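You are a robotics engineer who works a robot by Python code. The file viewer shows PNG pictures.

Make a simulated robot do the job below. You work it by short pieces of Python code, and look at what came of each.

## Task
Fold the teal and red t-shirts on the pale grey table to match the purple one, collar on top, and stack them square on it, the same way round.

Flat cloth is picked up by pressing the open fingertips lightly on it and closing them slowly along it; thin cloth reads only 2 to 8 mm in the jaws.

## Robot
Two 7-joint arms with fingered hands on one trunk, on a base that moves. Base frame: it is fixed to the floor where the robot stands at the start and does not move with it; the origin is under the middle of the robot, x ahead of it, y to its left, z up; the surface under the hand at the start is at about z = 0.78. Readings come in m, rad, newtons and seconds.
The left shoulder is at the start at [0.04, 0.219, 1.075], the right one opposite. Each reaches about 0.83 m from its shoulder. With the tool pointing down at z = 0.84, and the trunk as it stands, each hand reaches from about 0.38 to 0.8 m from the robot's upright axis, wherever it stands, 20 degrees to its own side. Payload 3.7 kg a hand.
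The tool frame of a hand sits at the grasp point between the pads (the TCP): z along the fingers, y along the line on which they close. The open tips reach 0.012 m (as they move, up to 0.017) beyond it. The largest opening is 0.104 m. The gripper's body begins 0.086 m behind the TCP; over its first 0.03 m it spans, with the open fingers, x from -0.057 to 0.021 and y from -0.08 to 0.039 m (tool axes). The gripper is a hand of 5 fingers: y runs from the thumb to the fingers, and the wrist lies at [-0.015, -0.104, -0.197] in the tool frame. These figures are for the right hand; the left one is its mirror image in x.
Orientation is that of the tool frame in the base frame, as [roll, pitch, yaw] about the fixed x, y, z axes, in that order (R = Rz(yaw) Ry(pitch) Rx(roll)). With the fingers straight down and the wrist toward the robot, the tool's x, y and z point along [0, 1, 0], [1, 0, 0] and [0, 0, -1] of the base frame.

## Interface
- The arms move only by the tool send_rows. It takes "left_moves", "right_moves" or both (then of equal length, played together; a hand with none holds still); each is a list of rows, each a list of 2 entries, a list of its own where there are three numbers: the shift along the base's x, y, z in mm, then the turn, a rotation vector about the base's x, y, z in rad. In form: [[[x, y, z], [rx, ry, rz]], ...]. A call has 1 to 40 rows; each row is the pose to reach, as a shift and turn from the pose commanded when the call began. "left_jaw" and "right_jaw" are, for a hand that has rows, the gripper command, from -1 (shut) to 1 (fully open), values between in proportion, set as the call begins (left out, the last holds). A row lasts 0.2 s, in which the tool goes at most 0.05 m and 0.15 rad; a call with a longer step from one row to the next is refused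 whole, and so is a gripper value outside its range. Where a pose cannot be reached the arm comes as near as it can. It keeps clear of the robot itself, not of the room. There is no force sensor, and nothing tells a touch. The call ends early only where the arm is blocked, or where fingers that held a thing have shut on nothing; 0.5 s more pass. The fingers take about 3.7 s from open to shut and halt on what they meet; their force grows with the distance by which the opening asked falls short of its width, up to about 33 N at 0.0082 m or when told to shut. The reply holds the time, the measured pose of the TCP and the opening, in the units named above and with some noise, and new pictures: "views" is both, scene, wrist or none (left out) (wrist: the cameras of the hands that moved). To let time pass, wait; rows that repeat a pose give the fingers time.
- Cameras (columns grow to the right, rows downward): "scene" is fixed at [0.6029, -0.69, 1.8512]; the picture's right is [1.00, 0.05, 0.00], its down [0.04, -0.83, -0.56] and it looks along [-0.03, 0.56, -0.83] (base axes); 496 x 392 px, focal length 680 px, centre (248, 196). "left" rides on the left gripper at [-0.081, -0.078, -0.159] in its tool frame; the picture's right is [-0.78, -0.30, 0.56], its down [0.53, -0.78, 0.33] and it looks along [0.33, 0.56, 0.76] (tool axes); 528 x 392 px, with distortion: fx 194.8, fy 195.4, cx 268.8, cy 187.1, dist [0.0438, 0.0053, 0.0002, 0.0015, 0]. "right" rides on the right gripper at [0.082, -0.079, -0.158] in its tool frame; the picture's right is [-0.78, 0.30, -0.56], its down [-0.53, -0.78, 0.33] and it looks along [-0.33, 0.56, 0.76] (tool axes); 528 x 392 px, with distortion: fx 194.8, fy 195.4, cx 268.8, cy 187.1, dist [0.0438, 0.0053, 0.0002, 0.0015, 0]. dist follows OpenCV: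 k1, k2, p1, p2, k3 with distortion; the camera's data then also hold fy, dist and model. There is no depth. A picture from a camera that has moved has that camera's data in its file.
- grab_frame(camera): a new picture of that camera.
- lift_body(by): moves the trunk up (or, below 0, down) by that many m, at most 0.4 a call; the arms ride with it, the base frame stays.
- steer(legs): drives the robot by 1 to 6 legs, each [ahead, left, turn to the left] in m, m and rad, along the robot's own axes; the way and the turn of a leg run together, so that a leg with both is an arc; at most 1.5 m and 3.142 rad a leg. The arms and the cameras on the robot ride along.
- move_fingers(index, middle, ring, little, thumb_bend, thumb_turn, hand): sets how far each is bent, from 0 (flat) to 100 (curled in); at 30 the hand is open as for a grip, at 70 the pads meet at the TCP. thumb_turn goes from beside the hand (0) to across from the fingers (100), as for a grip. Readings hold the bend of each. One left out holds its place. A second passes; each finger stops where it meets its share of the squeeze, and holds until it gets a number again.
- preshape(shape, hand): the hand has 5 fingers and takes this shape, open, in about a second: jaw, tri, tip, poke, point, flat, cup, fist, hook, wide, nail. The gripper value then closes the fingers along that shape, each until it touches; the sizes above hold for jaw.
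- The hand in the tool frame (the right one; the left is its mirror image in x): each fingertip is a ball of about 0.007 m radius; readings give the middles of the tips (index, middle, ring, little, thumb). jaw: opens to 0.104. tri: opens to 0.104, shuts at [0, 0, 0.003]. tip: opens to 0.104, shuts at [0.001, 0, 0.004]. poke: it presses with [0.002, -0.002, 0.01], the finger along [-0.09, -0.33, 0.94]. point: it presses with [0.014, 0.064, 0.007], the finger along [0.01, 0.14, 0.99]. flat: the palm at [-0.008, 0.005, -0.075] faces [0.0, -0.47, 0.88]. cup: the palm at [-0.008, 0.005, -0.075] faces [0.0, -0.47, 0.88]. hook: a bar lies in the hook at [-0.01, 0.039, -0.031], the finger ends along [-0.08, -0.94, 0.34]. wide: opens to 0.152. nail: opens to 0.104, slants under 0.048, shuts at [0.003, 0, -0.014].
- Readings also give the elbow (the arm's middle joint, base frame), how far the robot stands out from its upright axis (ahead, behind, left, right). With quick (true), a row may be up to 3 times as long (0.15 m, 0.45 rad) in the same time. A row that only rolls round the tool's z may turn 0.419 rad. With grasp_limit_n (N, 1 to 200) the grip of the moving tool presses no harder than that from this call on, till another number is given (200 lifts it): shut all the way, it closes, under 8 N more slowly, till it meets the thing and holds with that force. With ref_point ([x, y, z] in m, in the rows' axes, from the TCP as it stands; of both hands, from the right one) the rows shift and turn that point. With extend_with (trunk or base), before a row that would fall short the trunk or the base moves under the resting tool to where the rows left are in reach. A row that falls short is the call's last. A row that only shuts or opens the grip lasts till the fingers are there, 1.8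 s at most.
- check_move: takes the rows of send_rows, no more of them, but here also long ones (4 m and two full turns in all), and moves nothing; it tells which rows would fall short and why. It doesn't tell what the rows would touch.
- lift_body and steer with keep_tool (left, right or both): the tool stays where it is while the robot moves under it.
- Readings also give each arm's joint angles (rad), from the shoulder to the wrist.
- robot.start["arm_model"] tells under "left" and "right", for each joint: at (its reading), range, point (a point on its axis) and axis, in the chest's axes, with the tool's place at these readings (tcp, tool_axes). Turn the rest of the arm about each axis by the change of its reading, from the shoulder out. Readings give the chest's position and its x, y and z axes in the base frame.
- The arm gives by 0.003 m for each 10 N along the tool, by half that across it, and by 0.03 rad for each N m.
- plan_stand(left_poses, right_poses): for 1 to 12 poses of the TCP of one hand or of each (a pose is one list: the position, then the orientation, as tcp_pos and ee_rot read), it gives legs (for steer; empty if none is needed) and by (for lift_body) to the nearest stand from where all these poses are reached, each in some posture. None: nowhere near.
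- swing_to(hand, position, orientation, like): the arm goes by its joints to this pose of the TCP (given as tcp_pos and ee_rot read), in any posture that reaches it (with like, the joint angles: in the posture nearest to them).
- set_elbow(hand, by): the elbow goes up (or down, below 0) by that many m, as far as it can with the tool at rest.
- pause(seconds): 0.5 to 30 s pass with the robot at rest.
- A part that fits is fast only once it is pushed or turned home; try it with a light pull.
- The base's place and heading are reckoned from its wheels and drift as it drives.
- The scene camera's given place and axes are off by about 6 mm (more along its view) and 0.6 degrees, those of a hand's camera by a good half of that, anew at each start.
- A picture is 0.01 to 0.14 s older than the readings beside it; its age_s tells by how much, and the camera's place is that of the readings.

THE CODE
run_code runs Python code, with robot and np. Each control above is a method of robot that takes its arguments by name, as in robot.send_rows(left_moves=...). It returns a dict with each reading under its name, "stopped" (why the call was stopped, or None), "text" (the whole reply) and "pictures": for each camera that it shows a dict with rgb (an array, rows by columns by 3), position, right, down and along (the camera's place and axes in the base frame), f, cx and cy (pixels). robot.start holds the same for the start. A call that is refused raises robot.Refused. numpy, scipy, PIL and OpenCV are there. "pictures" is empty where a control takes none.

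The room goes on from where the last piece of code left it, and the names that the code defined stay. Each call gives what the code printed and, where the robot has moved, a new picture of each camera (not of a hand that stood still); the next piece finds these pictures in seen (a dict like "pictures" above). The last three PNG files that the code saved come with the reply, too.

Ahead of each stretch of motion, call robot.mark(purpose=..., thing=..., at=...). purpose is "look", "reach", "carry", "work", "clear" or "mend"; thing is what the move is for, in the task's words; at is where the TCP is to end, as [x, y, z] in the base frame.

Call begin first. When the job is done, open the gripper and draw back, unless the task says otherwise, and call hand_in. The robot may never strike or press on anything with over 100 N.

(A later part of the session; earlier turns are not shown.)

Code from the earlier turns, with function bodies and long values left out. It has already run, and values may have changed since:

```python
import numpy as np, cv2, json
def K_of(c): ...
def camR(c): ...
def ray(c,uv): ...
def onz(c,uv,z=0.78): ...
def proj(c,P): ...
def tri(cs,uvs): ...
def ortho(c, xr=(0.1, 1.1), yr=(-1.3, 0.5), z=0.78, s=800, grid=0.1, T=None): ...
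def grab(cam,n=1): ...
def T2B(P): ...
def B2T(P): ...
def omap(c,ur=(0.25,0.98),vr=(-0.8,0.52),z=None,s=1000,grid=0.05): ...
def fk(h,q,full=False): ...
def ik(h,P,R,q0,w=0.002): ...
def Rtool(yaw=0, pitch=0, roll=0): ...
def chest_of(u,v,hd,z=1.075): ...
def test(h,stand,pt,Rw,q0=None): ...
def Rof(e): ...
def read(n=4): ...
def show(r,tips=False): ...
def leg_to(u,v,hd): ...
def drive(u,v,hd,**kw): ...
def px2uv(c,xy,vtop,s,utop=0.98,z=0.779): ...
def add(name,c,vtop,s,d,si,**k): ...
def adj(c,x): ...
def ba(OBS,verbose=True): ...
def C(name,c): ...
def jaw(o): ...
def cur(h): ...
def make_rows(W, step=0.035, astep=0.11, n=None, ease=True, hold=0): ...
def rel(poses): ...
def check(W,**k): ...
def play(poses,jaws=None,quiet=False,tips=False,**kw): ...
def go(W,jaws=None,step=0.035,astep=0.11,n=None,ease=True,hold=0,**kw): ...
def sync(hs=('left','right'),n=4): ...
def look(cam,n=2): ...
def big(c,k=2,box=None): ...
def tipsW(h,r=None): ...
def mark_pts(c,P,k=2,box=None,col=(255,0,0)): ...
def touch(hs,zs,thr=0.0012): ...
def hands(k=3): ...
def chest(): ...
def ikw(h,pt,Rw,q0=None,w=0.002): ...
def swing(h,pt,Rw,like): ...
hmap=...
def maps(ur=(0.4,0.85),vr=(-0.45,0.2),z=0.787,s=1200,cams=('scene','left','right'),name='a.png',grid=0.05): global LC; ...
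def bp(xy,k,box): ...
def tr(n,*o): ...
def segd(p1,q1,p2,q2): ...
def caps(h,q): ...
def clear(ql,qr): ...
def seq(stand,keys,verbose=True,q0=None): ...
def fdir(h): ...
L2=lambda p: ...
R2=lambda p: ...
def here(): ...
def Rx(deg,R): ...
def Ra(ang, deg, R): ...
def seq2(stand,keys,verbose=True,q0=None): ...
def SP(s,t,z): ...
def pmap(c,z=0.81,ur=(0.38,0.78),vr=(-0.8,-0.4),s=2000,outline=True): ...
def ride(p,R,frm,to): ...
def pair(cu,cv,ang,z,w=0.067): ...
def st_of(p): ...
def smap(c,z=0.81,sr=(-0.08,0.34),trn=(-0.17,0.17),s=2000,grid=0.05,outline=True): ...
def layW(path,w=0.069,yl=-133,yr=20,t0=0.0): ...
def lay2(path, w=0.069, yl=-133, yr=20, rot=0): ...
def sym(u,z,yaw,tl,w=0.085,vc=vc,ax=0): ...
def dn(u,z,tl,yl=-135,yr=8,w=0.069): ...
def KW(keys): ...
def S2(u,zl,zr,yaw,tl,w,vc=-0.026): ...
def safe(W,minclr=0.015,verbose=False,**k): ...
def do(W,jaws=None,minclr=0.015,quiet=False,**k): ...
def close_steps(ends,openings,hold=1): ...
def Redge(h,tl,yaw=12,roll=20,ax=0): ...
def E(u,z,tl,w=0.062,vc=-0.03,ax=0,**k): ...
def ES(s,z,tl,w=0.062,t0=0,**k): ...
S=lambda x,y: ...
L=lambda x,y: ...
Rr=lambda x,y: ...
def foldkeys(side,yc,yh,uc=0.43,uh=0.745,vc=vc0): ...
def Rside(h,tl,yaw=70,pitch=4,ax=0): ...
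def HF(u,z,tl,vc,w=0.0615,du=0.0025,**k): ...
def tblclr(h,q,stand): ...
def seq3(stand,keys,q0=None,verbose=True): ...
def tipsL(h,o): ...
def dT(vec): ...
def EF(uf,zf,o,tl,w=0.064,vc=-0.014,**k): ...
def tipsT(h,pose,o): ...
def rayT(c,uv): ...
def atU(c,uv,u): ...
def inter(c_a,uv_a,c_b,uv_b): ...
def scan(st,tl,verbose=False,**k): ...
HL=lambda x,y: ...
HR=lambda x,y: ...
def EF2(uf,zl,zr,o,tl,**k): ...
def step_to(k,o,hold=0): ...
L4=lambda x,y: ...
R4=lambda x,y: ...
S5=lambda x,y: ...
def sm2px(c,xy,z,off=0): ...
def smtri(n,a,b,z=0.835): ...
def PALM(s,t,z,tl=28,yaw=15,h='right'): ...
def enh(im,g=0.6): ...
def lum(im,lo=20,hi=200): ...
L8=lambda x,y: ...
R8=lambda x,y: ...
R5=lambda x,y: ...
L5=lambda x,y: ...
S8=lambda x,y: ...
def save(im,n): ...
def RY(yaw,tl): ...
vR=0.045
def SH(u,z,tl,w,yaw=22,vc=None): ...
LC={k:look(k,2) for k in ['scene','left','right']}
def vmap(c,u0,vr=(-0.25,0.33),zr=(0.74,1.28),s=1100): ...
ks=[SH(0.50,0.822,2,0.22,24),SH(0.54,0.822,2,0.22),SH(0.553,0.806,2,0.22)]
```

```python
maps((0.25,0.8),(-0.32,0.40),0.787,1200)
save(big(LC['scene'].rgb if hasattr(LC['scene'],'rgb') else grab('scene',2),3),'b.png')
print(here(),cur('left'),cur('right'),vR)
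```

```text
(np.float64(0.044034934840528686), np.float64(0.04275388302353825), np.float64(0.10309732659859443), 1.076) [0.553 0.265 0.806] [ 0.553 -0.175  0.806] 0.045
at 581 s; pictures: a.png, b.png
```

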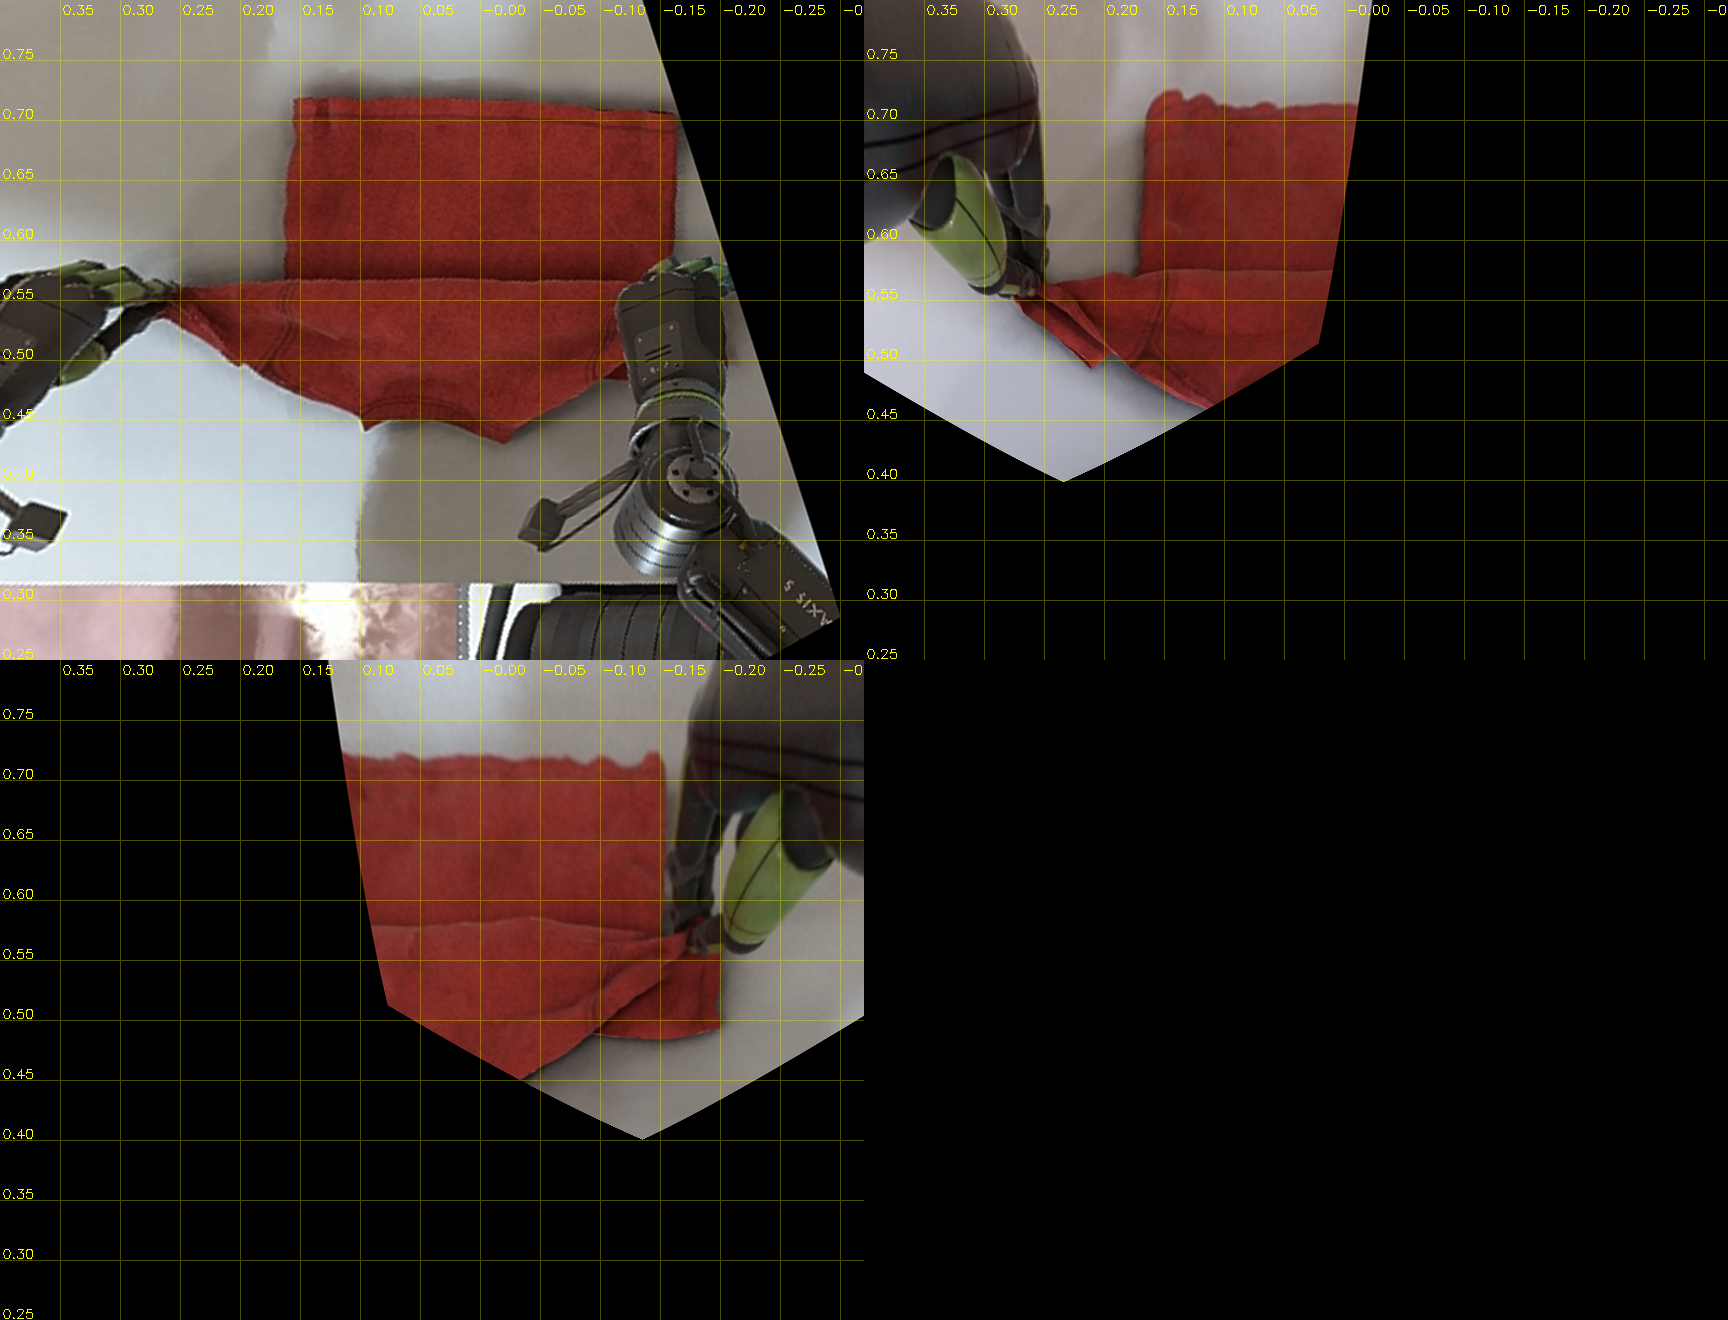

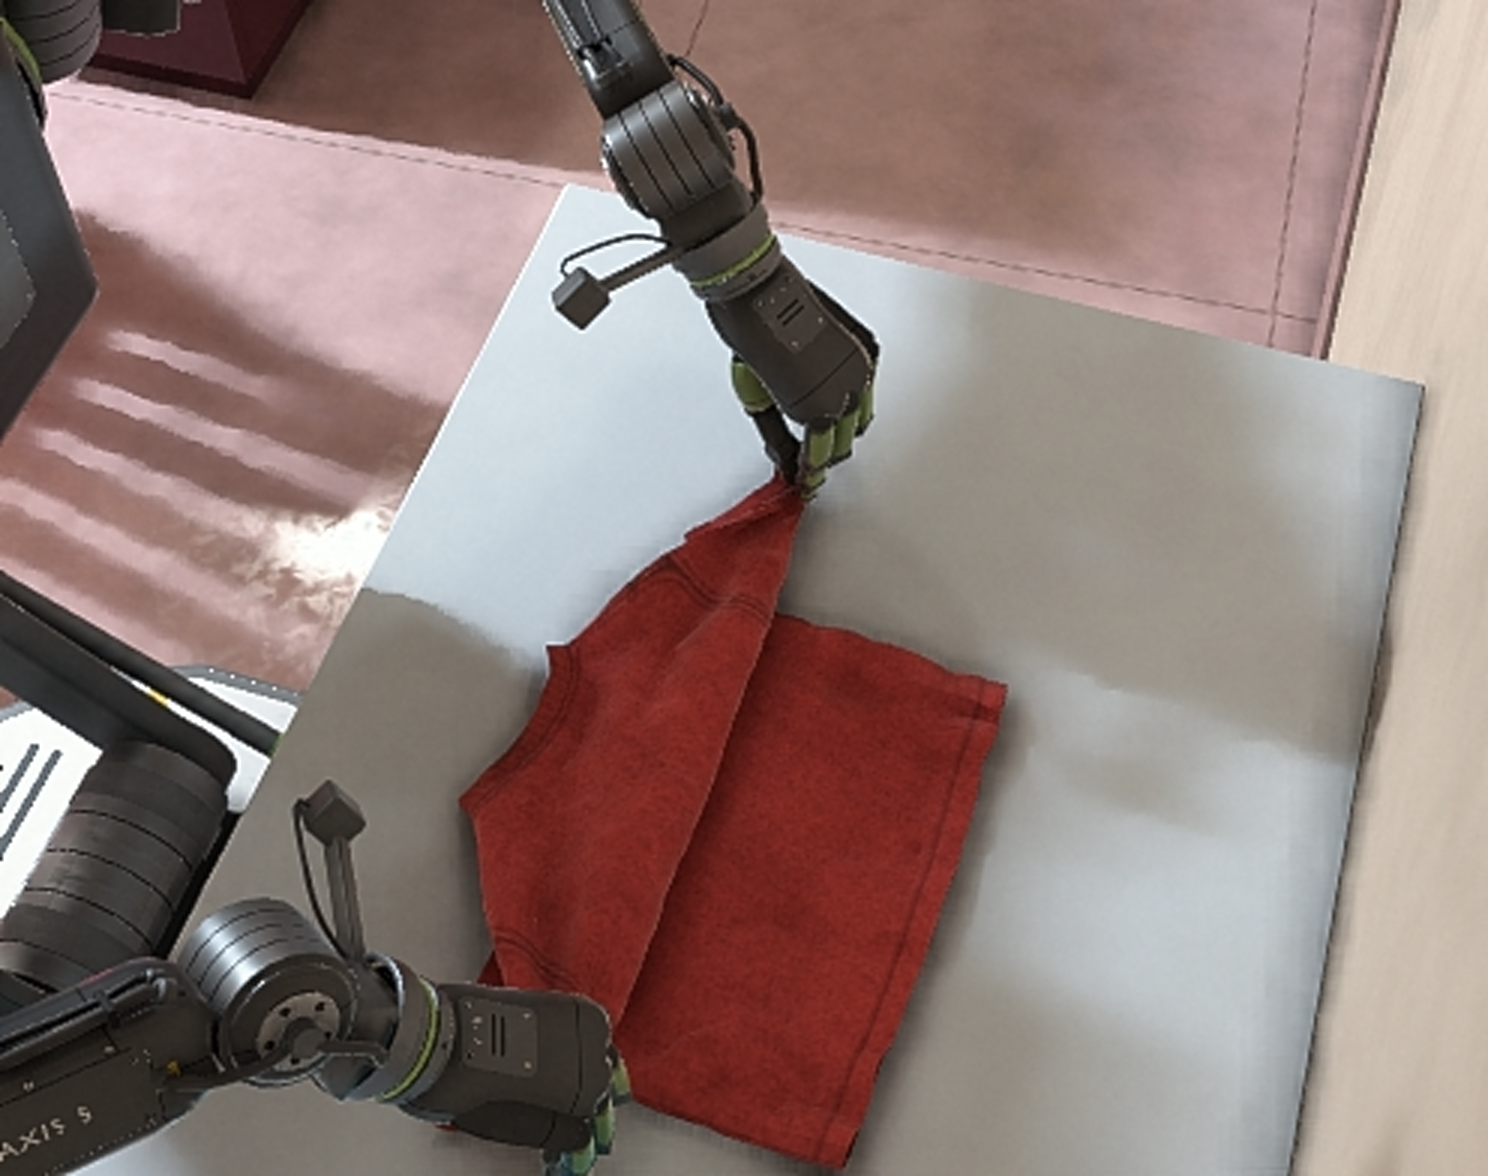

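```python
RL=Rtool(-30,0); RR=Rtool(32,0)
keys=[[((0.553,0.268,0.83),Rtool(-22,2)),((0.553,-0.178,0.83),Rtool(22,2))],
      [((0.50,0.19,0.85),Rtool(-27,0)),((0.50,-0.11,0.85),Rtool(28,0))],
      [((0.457,0.120,0.825),RL),((0.452,-0.042,0.825),RR)],
      [((0.457,0.120,0.7882),RL),((0.452,-0.042,0.7889),RR)],
      [((0.38,0.10,0.82),RL),((0.375,-0.062,0.82),RR)],
      [((0.30,0.08,0.80),RL),((0.295,-0.082,0.80),RR)]]
print(seq3(here(),keys)[0])
print(seq3((-0.06,0.02,0,1.076),keys)[0])
```

```text
[0.553 0.268 0.83 ] e [0, 0] clr 299 cam-cam tbl (0.097, 'lpalm') ql [ 1.3  1.1 -1.4  1.9  1.1 -0.9  0.6] qr [ 1.6  1.1 -1.7  1.9  1.1 -0.8  0.7]
[0.5  0.19 0.85] e [0, 0] clr 171 cam-cam tbl (0.117, 'lpalm') ql [ 1.4  1.  -1.4  2.1  1.  -1.1  0.8] qr [ 1.6  1.  -1.7  2.1  1.1 -1.   0.8]
[0.457 0.12  0.825] e [0, 0] clr 48 cam-cam tbl (0.092, 'lpalm') ql [ 1.3  0.8 -1.5  2.2  0.8 -1.2  1. ] qr [ 1.5  0.8 -1.7  2.2  0.9 -1.1  1.1]
[0.457 0.12  0.788] e [0, 0] clr 48 cam-cam tbl (0.055, 'lpalm') ql [ 1.2  0.8 -1.5  2.2  0.7 -1.2  1. ] qr [ 1.4  0.8 -1.8  2.2  0.7 -1.   1.1]
[0.38 0.1  0.82] e [0, 13] clr 47 cam-cam tbl (0.085, 'rpalm') ql [ 1.2  0.7 -1.5  2.5  0.7 -1.4  1.2] qr [ 1.5  0.9 -1.8  2.5  0.8 -1.1  1.2]
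[0.3  0.08 0.8 ] e [36, 66] clr 32 cam-cam tbl (0.048, 'rpalm') ql [ 1.2  0.5 -1.7  2.5  0.7 -1.6  1.4] qr [ 1.5  1.  -1.9  2.5  0.9 -1.   1. ]
(66, 0.032, 0.048)
[0.553 0.268 0.83 ] e [0, 0] clr 299 cam-cam tbl (0.097, 'lpalm') ql [ 1.3  0.8 -1.4  1.4  1.3 -0.9  0.2] qr [ 1.5  0.8 -1.7  1.5  1.3 -0.8  0.4]
[0.5  0.19 0.85] e [0, 0] clr 171 cam-cam tbl (0.117, 'lpalm') ql [ 1.4  0.8 -1.4  1.7  1.2 -1.   0.4] qr [ 1.6  0.7 -1.7  1.7  1.2 -0.9  0.6]
[0.457 0.12  0.825] e [0, 0] clr 48 cam-cam tbl (0.092, 'lpalm') ql [ 1.3  0.7 -1.4  1.8  1.  -1.1  0.7] qr [ 1.5  0.6 -1.7  1.8  1.  -0.9  0.8]
[0.457 0.12  0.788] e [0, 0] clr 48 cam-cam tbl (0.055, 'lpalm') ql [ 1.3  0.7 -1.5  1.8  0.9 -1.   0.7] qr [ 1.5  0.6 -1.7  1.8  1.  -0.9  0.8]
[0.38 0.1  0.82] e [0, 0] clr 48 cam-cam tbl (0.087, 'lpalm') ql [ 1.3  0.8 -1.4  2.1  0.9 -1.2  0.9] qr [ 1.5  0.8 -1.7  2.1  0.9 -1.   1. ]
[0.3  0.08 0.8 ] e [0, 0] clr 48 cam-cam tbl (0.067, 'lpalm') ql [ 1.2  0.7 -1.5  2.4  0.7 -1.3  1.1] qr [ 1.4  0.9 -1.7  2.4  0.7 -1.1  1.1]
(0, 0.048, 0.055)
at 581 s; pictures: none, as the robot has not moved
```

```python
robot.mark(purpose='mend',thing='red t-shirt',at=T2B((0.457,0.120,0.82)).tolist())
step_to([((0.553,0.265,0.802),Rtool(-22,2)),((0.553,-0.175,0.802),Rtool(22,2))],0.034)
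do(KW([[((0.553,0.275,0.835),Rtool(-22,2)),((0.553,-0.185,0.835),Rtool(22,2))],
      [((0.50,0.19,0.855),Rtool(-27,0)),((0.50,-0.11,0.855),Rtool(28,0))],
      [((0.457,0.120,0.825),RL),((0.452,-0.042,0.825),RR)]]))
maps((0.25,0.8),(-0.32,0.40),0.787,1200); hmap(0.785)
```

```text
0.034 0.0188 0.0205 [[0.573, 0.798], [0.575, 0.799], [0.539, 0.799]] [[0.569, 0.798], [0.573, 0.798], [0.536, 0.797]] None
9 rows clr 48 cam-cam (now 293) ikerr 0 | every row is in reach 
t 584.4 stopped None
  left T [0.4567 0.1195 0.8251] err mm [-0.3 -0.5  0.1] rot err [0.003 0.    0.003] open 0.0347 q [ 1.32  0.78 -1.49  2.22  0.84 -1.22  1.  ]
  right T [ 0.4517 -0.0419  0.8251] err mm [-0.3  0.1  0.1] rot err [-0.002 -0.001  0.   ] open 0.0353 q [ 1.57  0.82 -1.78  2.24  0.87 -1.04  1.08]
  base T [0.044 0.043] 0.1 chest z 1.0757
at 584 s; pictures: scene, right, left, a.png, hmap.png
```

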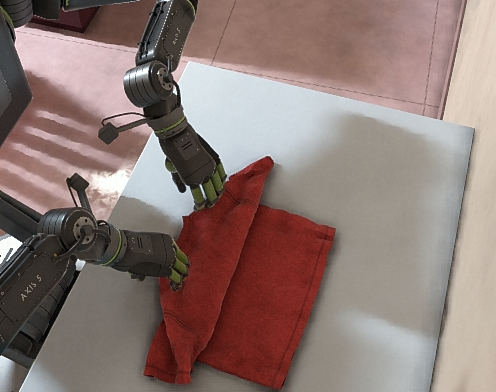

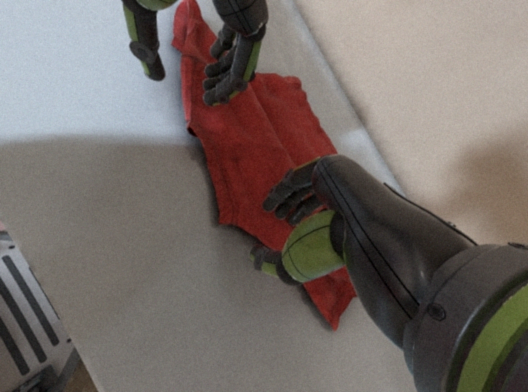

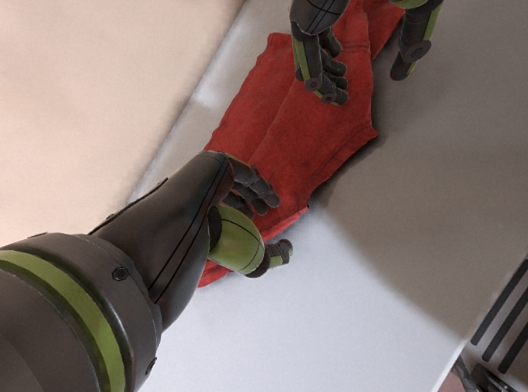

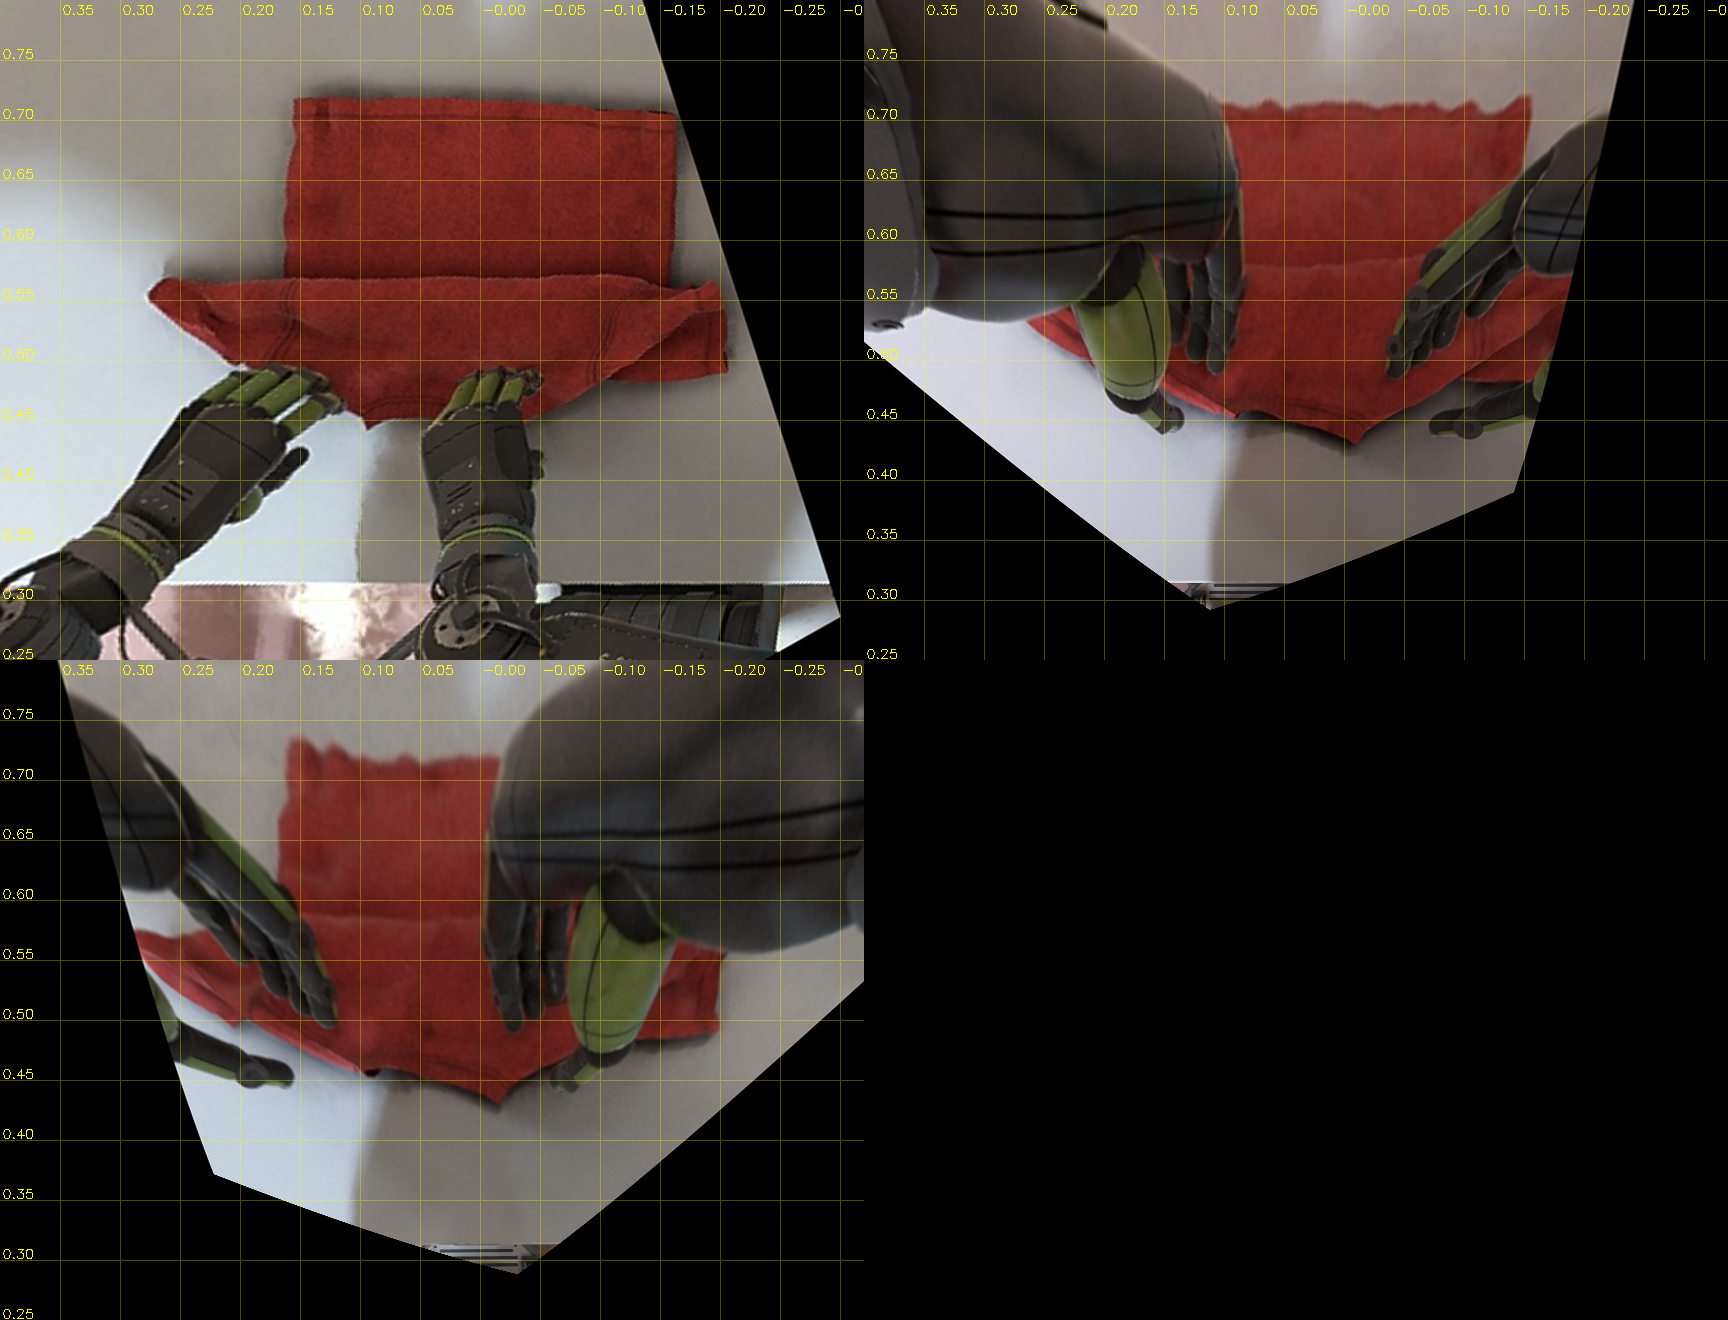

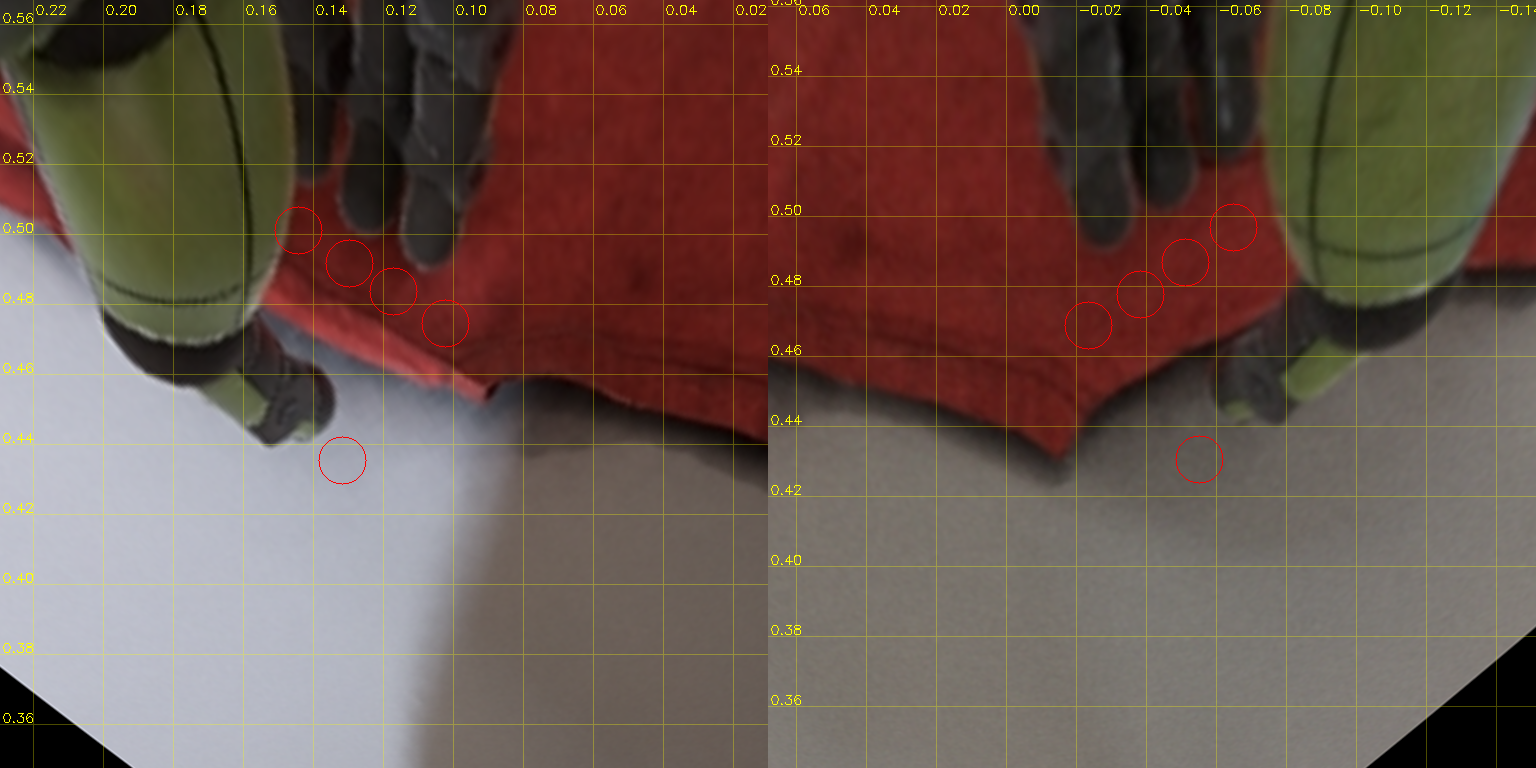

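```python
a=grab('left',3);b=grab('right',4)
save(np.hstack([big(a,5,(190,100,390,300)),big(b,5,(140,20,340,220))]),'hands.png')
save(big(b,5,(170,130,370,340)),'b.png')
```

```text
at 584 s; pictures: hands.png, b.png
```

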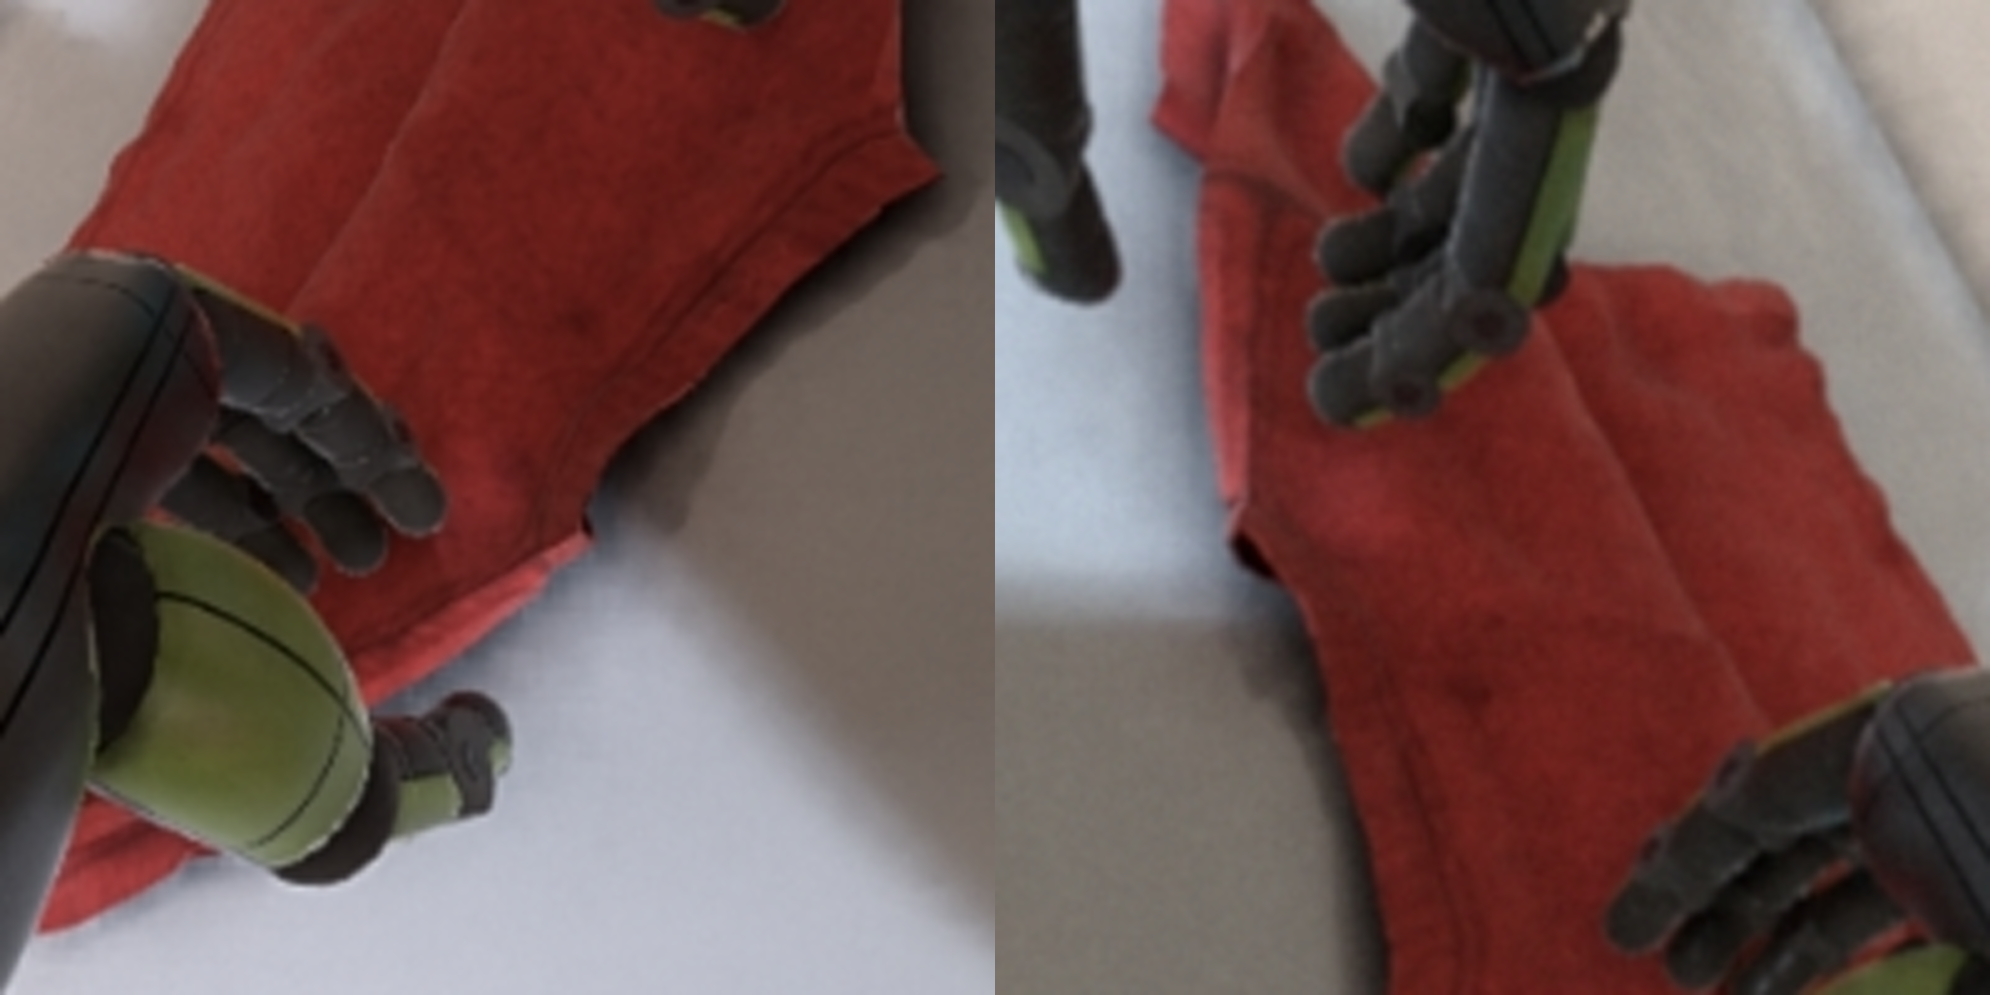

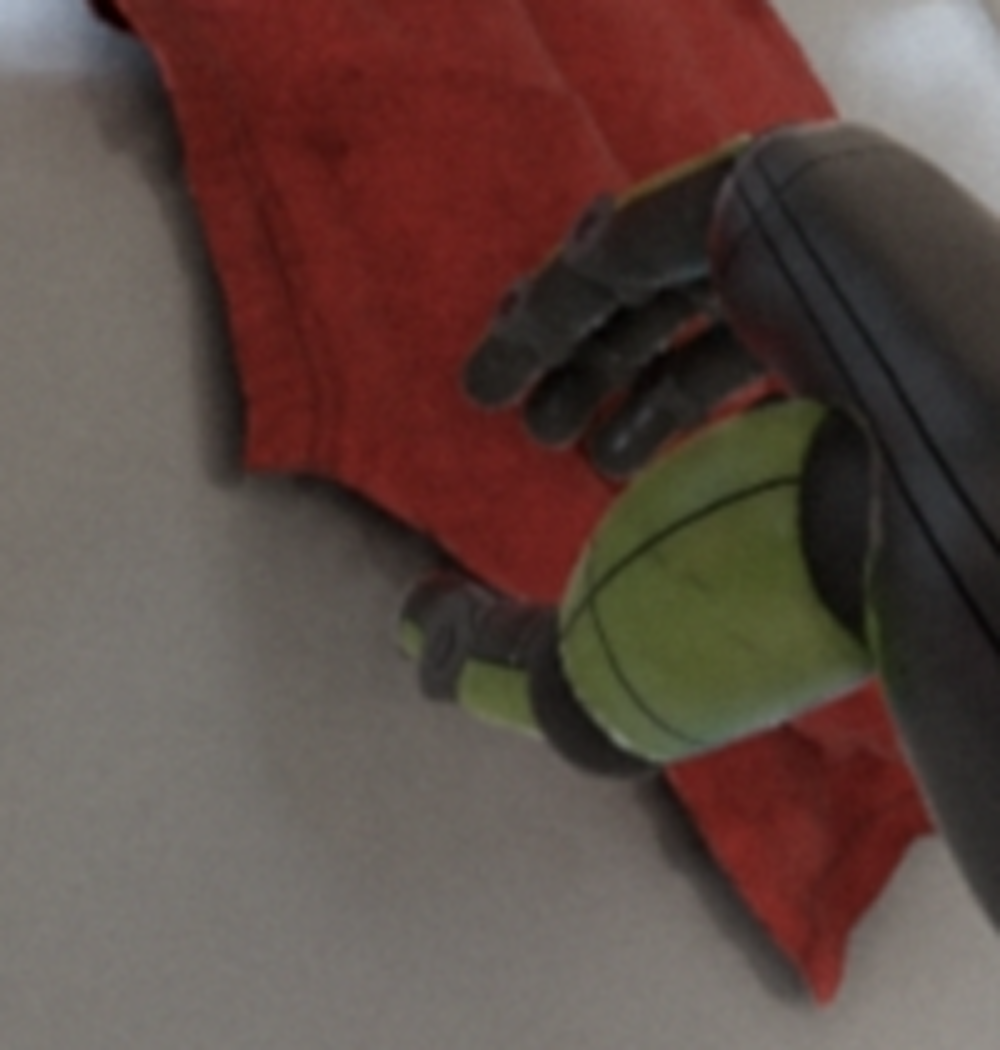

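```python
pl=(0.459,0.119,0.7882); pr=(0.452,-0.042,0.7889)
do(KW([[(pl,RL),(pr,RR)]]),step=0.015)
close_steps({'left':(pl,RL),'right':(pr,RR)},[0.022,0.010,0.0])
do(KW([[((0.444,0.115,0.82),RL),((0.437,-0.046,0.82),RR)]]),step=0.015)
a=grab('left',3);b=grab('right',4)
save(np.hstack([big(a,3,(130,20,430,330)),big(b,3,(100,20,400,330))]),'hands.png')
```

```text
4 rows clr 47 cam-cam (now 46) ikerr 0 | every row is in reach 
t 585.6 stopped None
  left T [0.4596 0.1189 0.7899] err mm [ 0.6 -0.1  1.7] rot err [ 0.002 -0.003  0.006] open 0.0347 q [ 1.24  0.77 -1.52  2.18  0.73 -1.17  1.  ]
  right T [ 0.4517 -0.0416  0.7911] err mm [-0.3  0.4  2.2] rot err [ 0.001 -0.006 -0.   ] open 0.0353 q [ 1.48  0.81 -1.8   2.22  0.75 -1.01  1.11]
  base T [0.044 0.043] 0.1 chest z 1.076
0 586.9 {'left': (0.0228, np.float64(1.5)), 'right': (0.0221, np.float64(1.9))} None
1 588.2 {'left': (0.0079, np.float64(1.0)), 'right': (0.0069, np.float64(1.6))} None
!!  stopped in row 2 (left hand): the held thing left the tool; the commanded pose is now the measured one []
t 590.1 stopped stopped in row 2 (left hand): the held thing left the tool; the commanded pose is now the measured one
  left T [0.459  0.1183 0.7911] err mm [ 0.  -0.7  2.9] rot err [ 0.001 -0.002  0.004] open 0.0 q [ 1.24  0.77 -1.52  2.18  0.74 -1.17  1.  ]
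  right T [ 0.4517 -0.0417  0.7916] err mm [-0.3  0.3  2.7] rot err [-0.001 -0.001  0.   ] open 0.0 q [ 1.48  0.81 -1.8   2.21  0.76 -1.01  1.1 ]
  base T [0.044 0.043] 0.1 chest z 1.0757
2 590.1 {'left': (0.0, np.float64(0.0)), 'right': (0.0, np.float64(0.0))} stopped in row 2 (left hand): the held thing left the tool; the commanded pose is now the measured one
3 rows clr 46 cam-cam (now 45) ikerr 0 | every row is in reach 
t 591.5 stopped None
  left T [0.4446 0.1155 0.8195] err mm [ 0.6  0.5 -0.5] rot err [ 0.001 -0.002  0.004] open 0.0 q [ 1.28  0.77 -1.48  2.26  0.8  -1.25  1.03]
  right T [ 0.4374 -0.0465  0.8194] err mm [ 0.4 -0.5 -0.6] rot err [-0.001 -0.001  0.   ] open 0.0 q [ 1.53  0.84 -1.76  2.3   0.83 -1.07  1.1 ]
  base T [0.044 0.043] 0.1 chest z 1.0758
at 592 s; pictures: scene, right, left, hands.png
```

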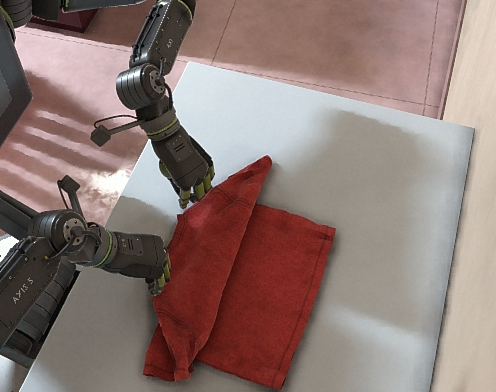

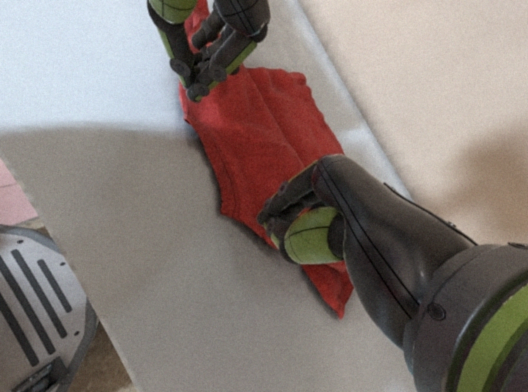

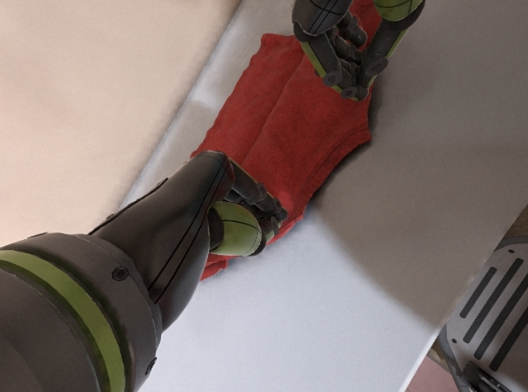

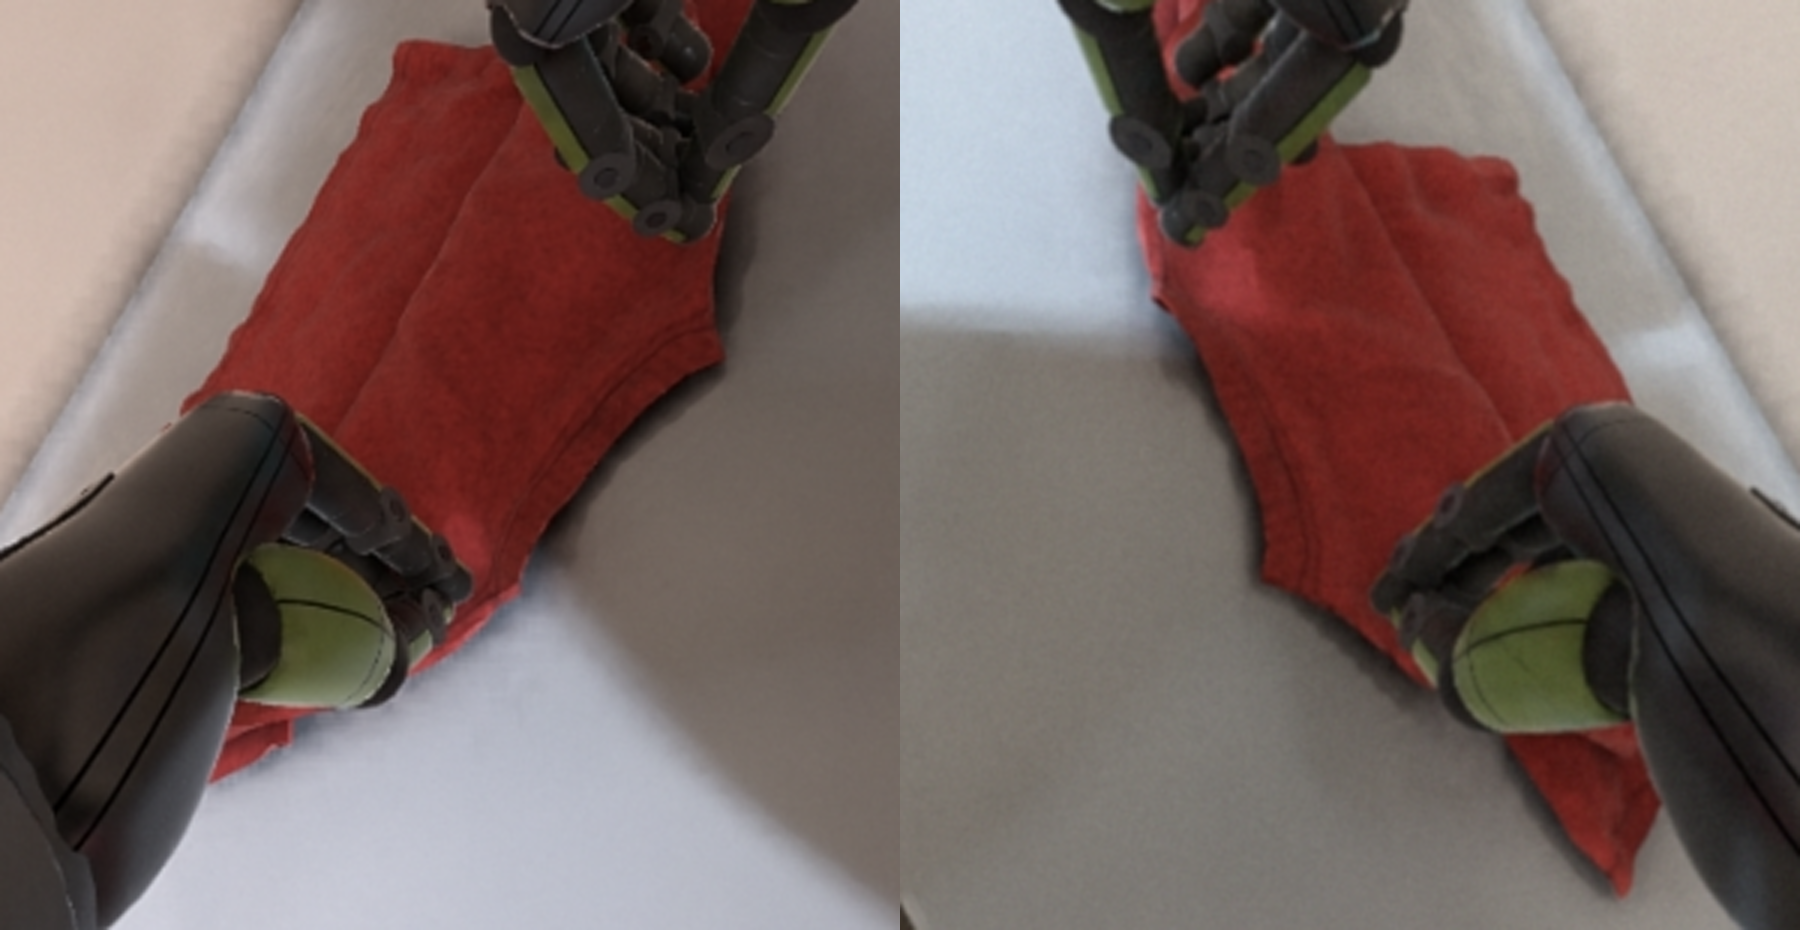

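```python
maps((0.36,0.62),(-0.22,0.30),0.785,1800,grid=0.02); hmap(0.785)
print(B2T(tipsW('left')).round(3),B2T(tipsW('right')).round(3))
for o in [0.06,0.05,0.034,0.02,0.01,0]: print(o,np.round(tipsL('left',o),4).tolist())
```

```text
[[0.447 0.105 0.814]
 [0.451 0.125 0.816]
 [0.461 0.137 0.819]
 [0.47  0.149 0.832]
 [0.446 0.114 0.82 ]] [[ 0.439 -0.036  0.815]
 [ 0.444 -0.055  0.818]
 [ 0.454 -0.069  0.819]
 [ 0.463 -0.08   0.831]
 [ 0.442 -0.043  0.821]]
0.06 [[-0.006, 0.0375, 0.004], [0.011, 0.0375, 0.004], [0.028, 0.0375, 0.001], [0.0, -0.0375, 0.003]]
0.05 [[-0.006, 0.0325, 0.004], [0.011, 0.0325, 0.004], [0.028, 0.0325, 0.001], [0.0, -0.0325, 0.003]]
0.034 [[-0.006, 0.0245, 0.004], [0.011, 0.0245, 0.004], [0.028, 0.0245, 0.001], [0.0, -0.0245, 0.003]]
0.02 [[-0.006, 0.0175, 0.004], [0.011, 0.0175, 0.004], [0.028, 0.0175, 0.001], [0.0, -0.0175, 0.003]]
0.01 [[-0.006, 0.0125, 0.004], [0.011, 0.0125, 0.004], [0.028, 0.0125, 0.001], [0.0, -0.0125, 0.003]]
0 [[-0.006, 0.0075, 0.004], [0.011, 0.0075, 0.004], [0.028, 0.0075, 0.001], [0.0, -0.0075, 0.003]]
at 592 s; pictures: a.png, hmap.png
```

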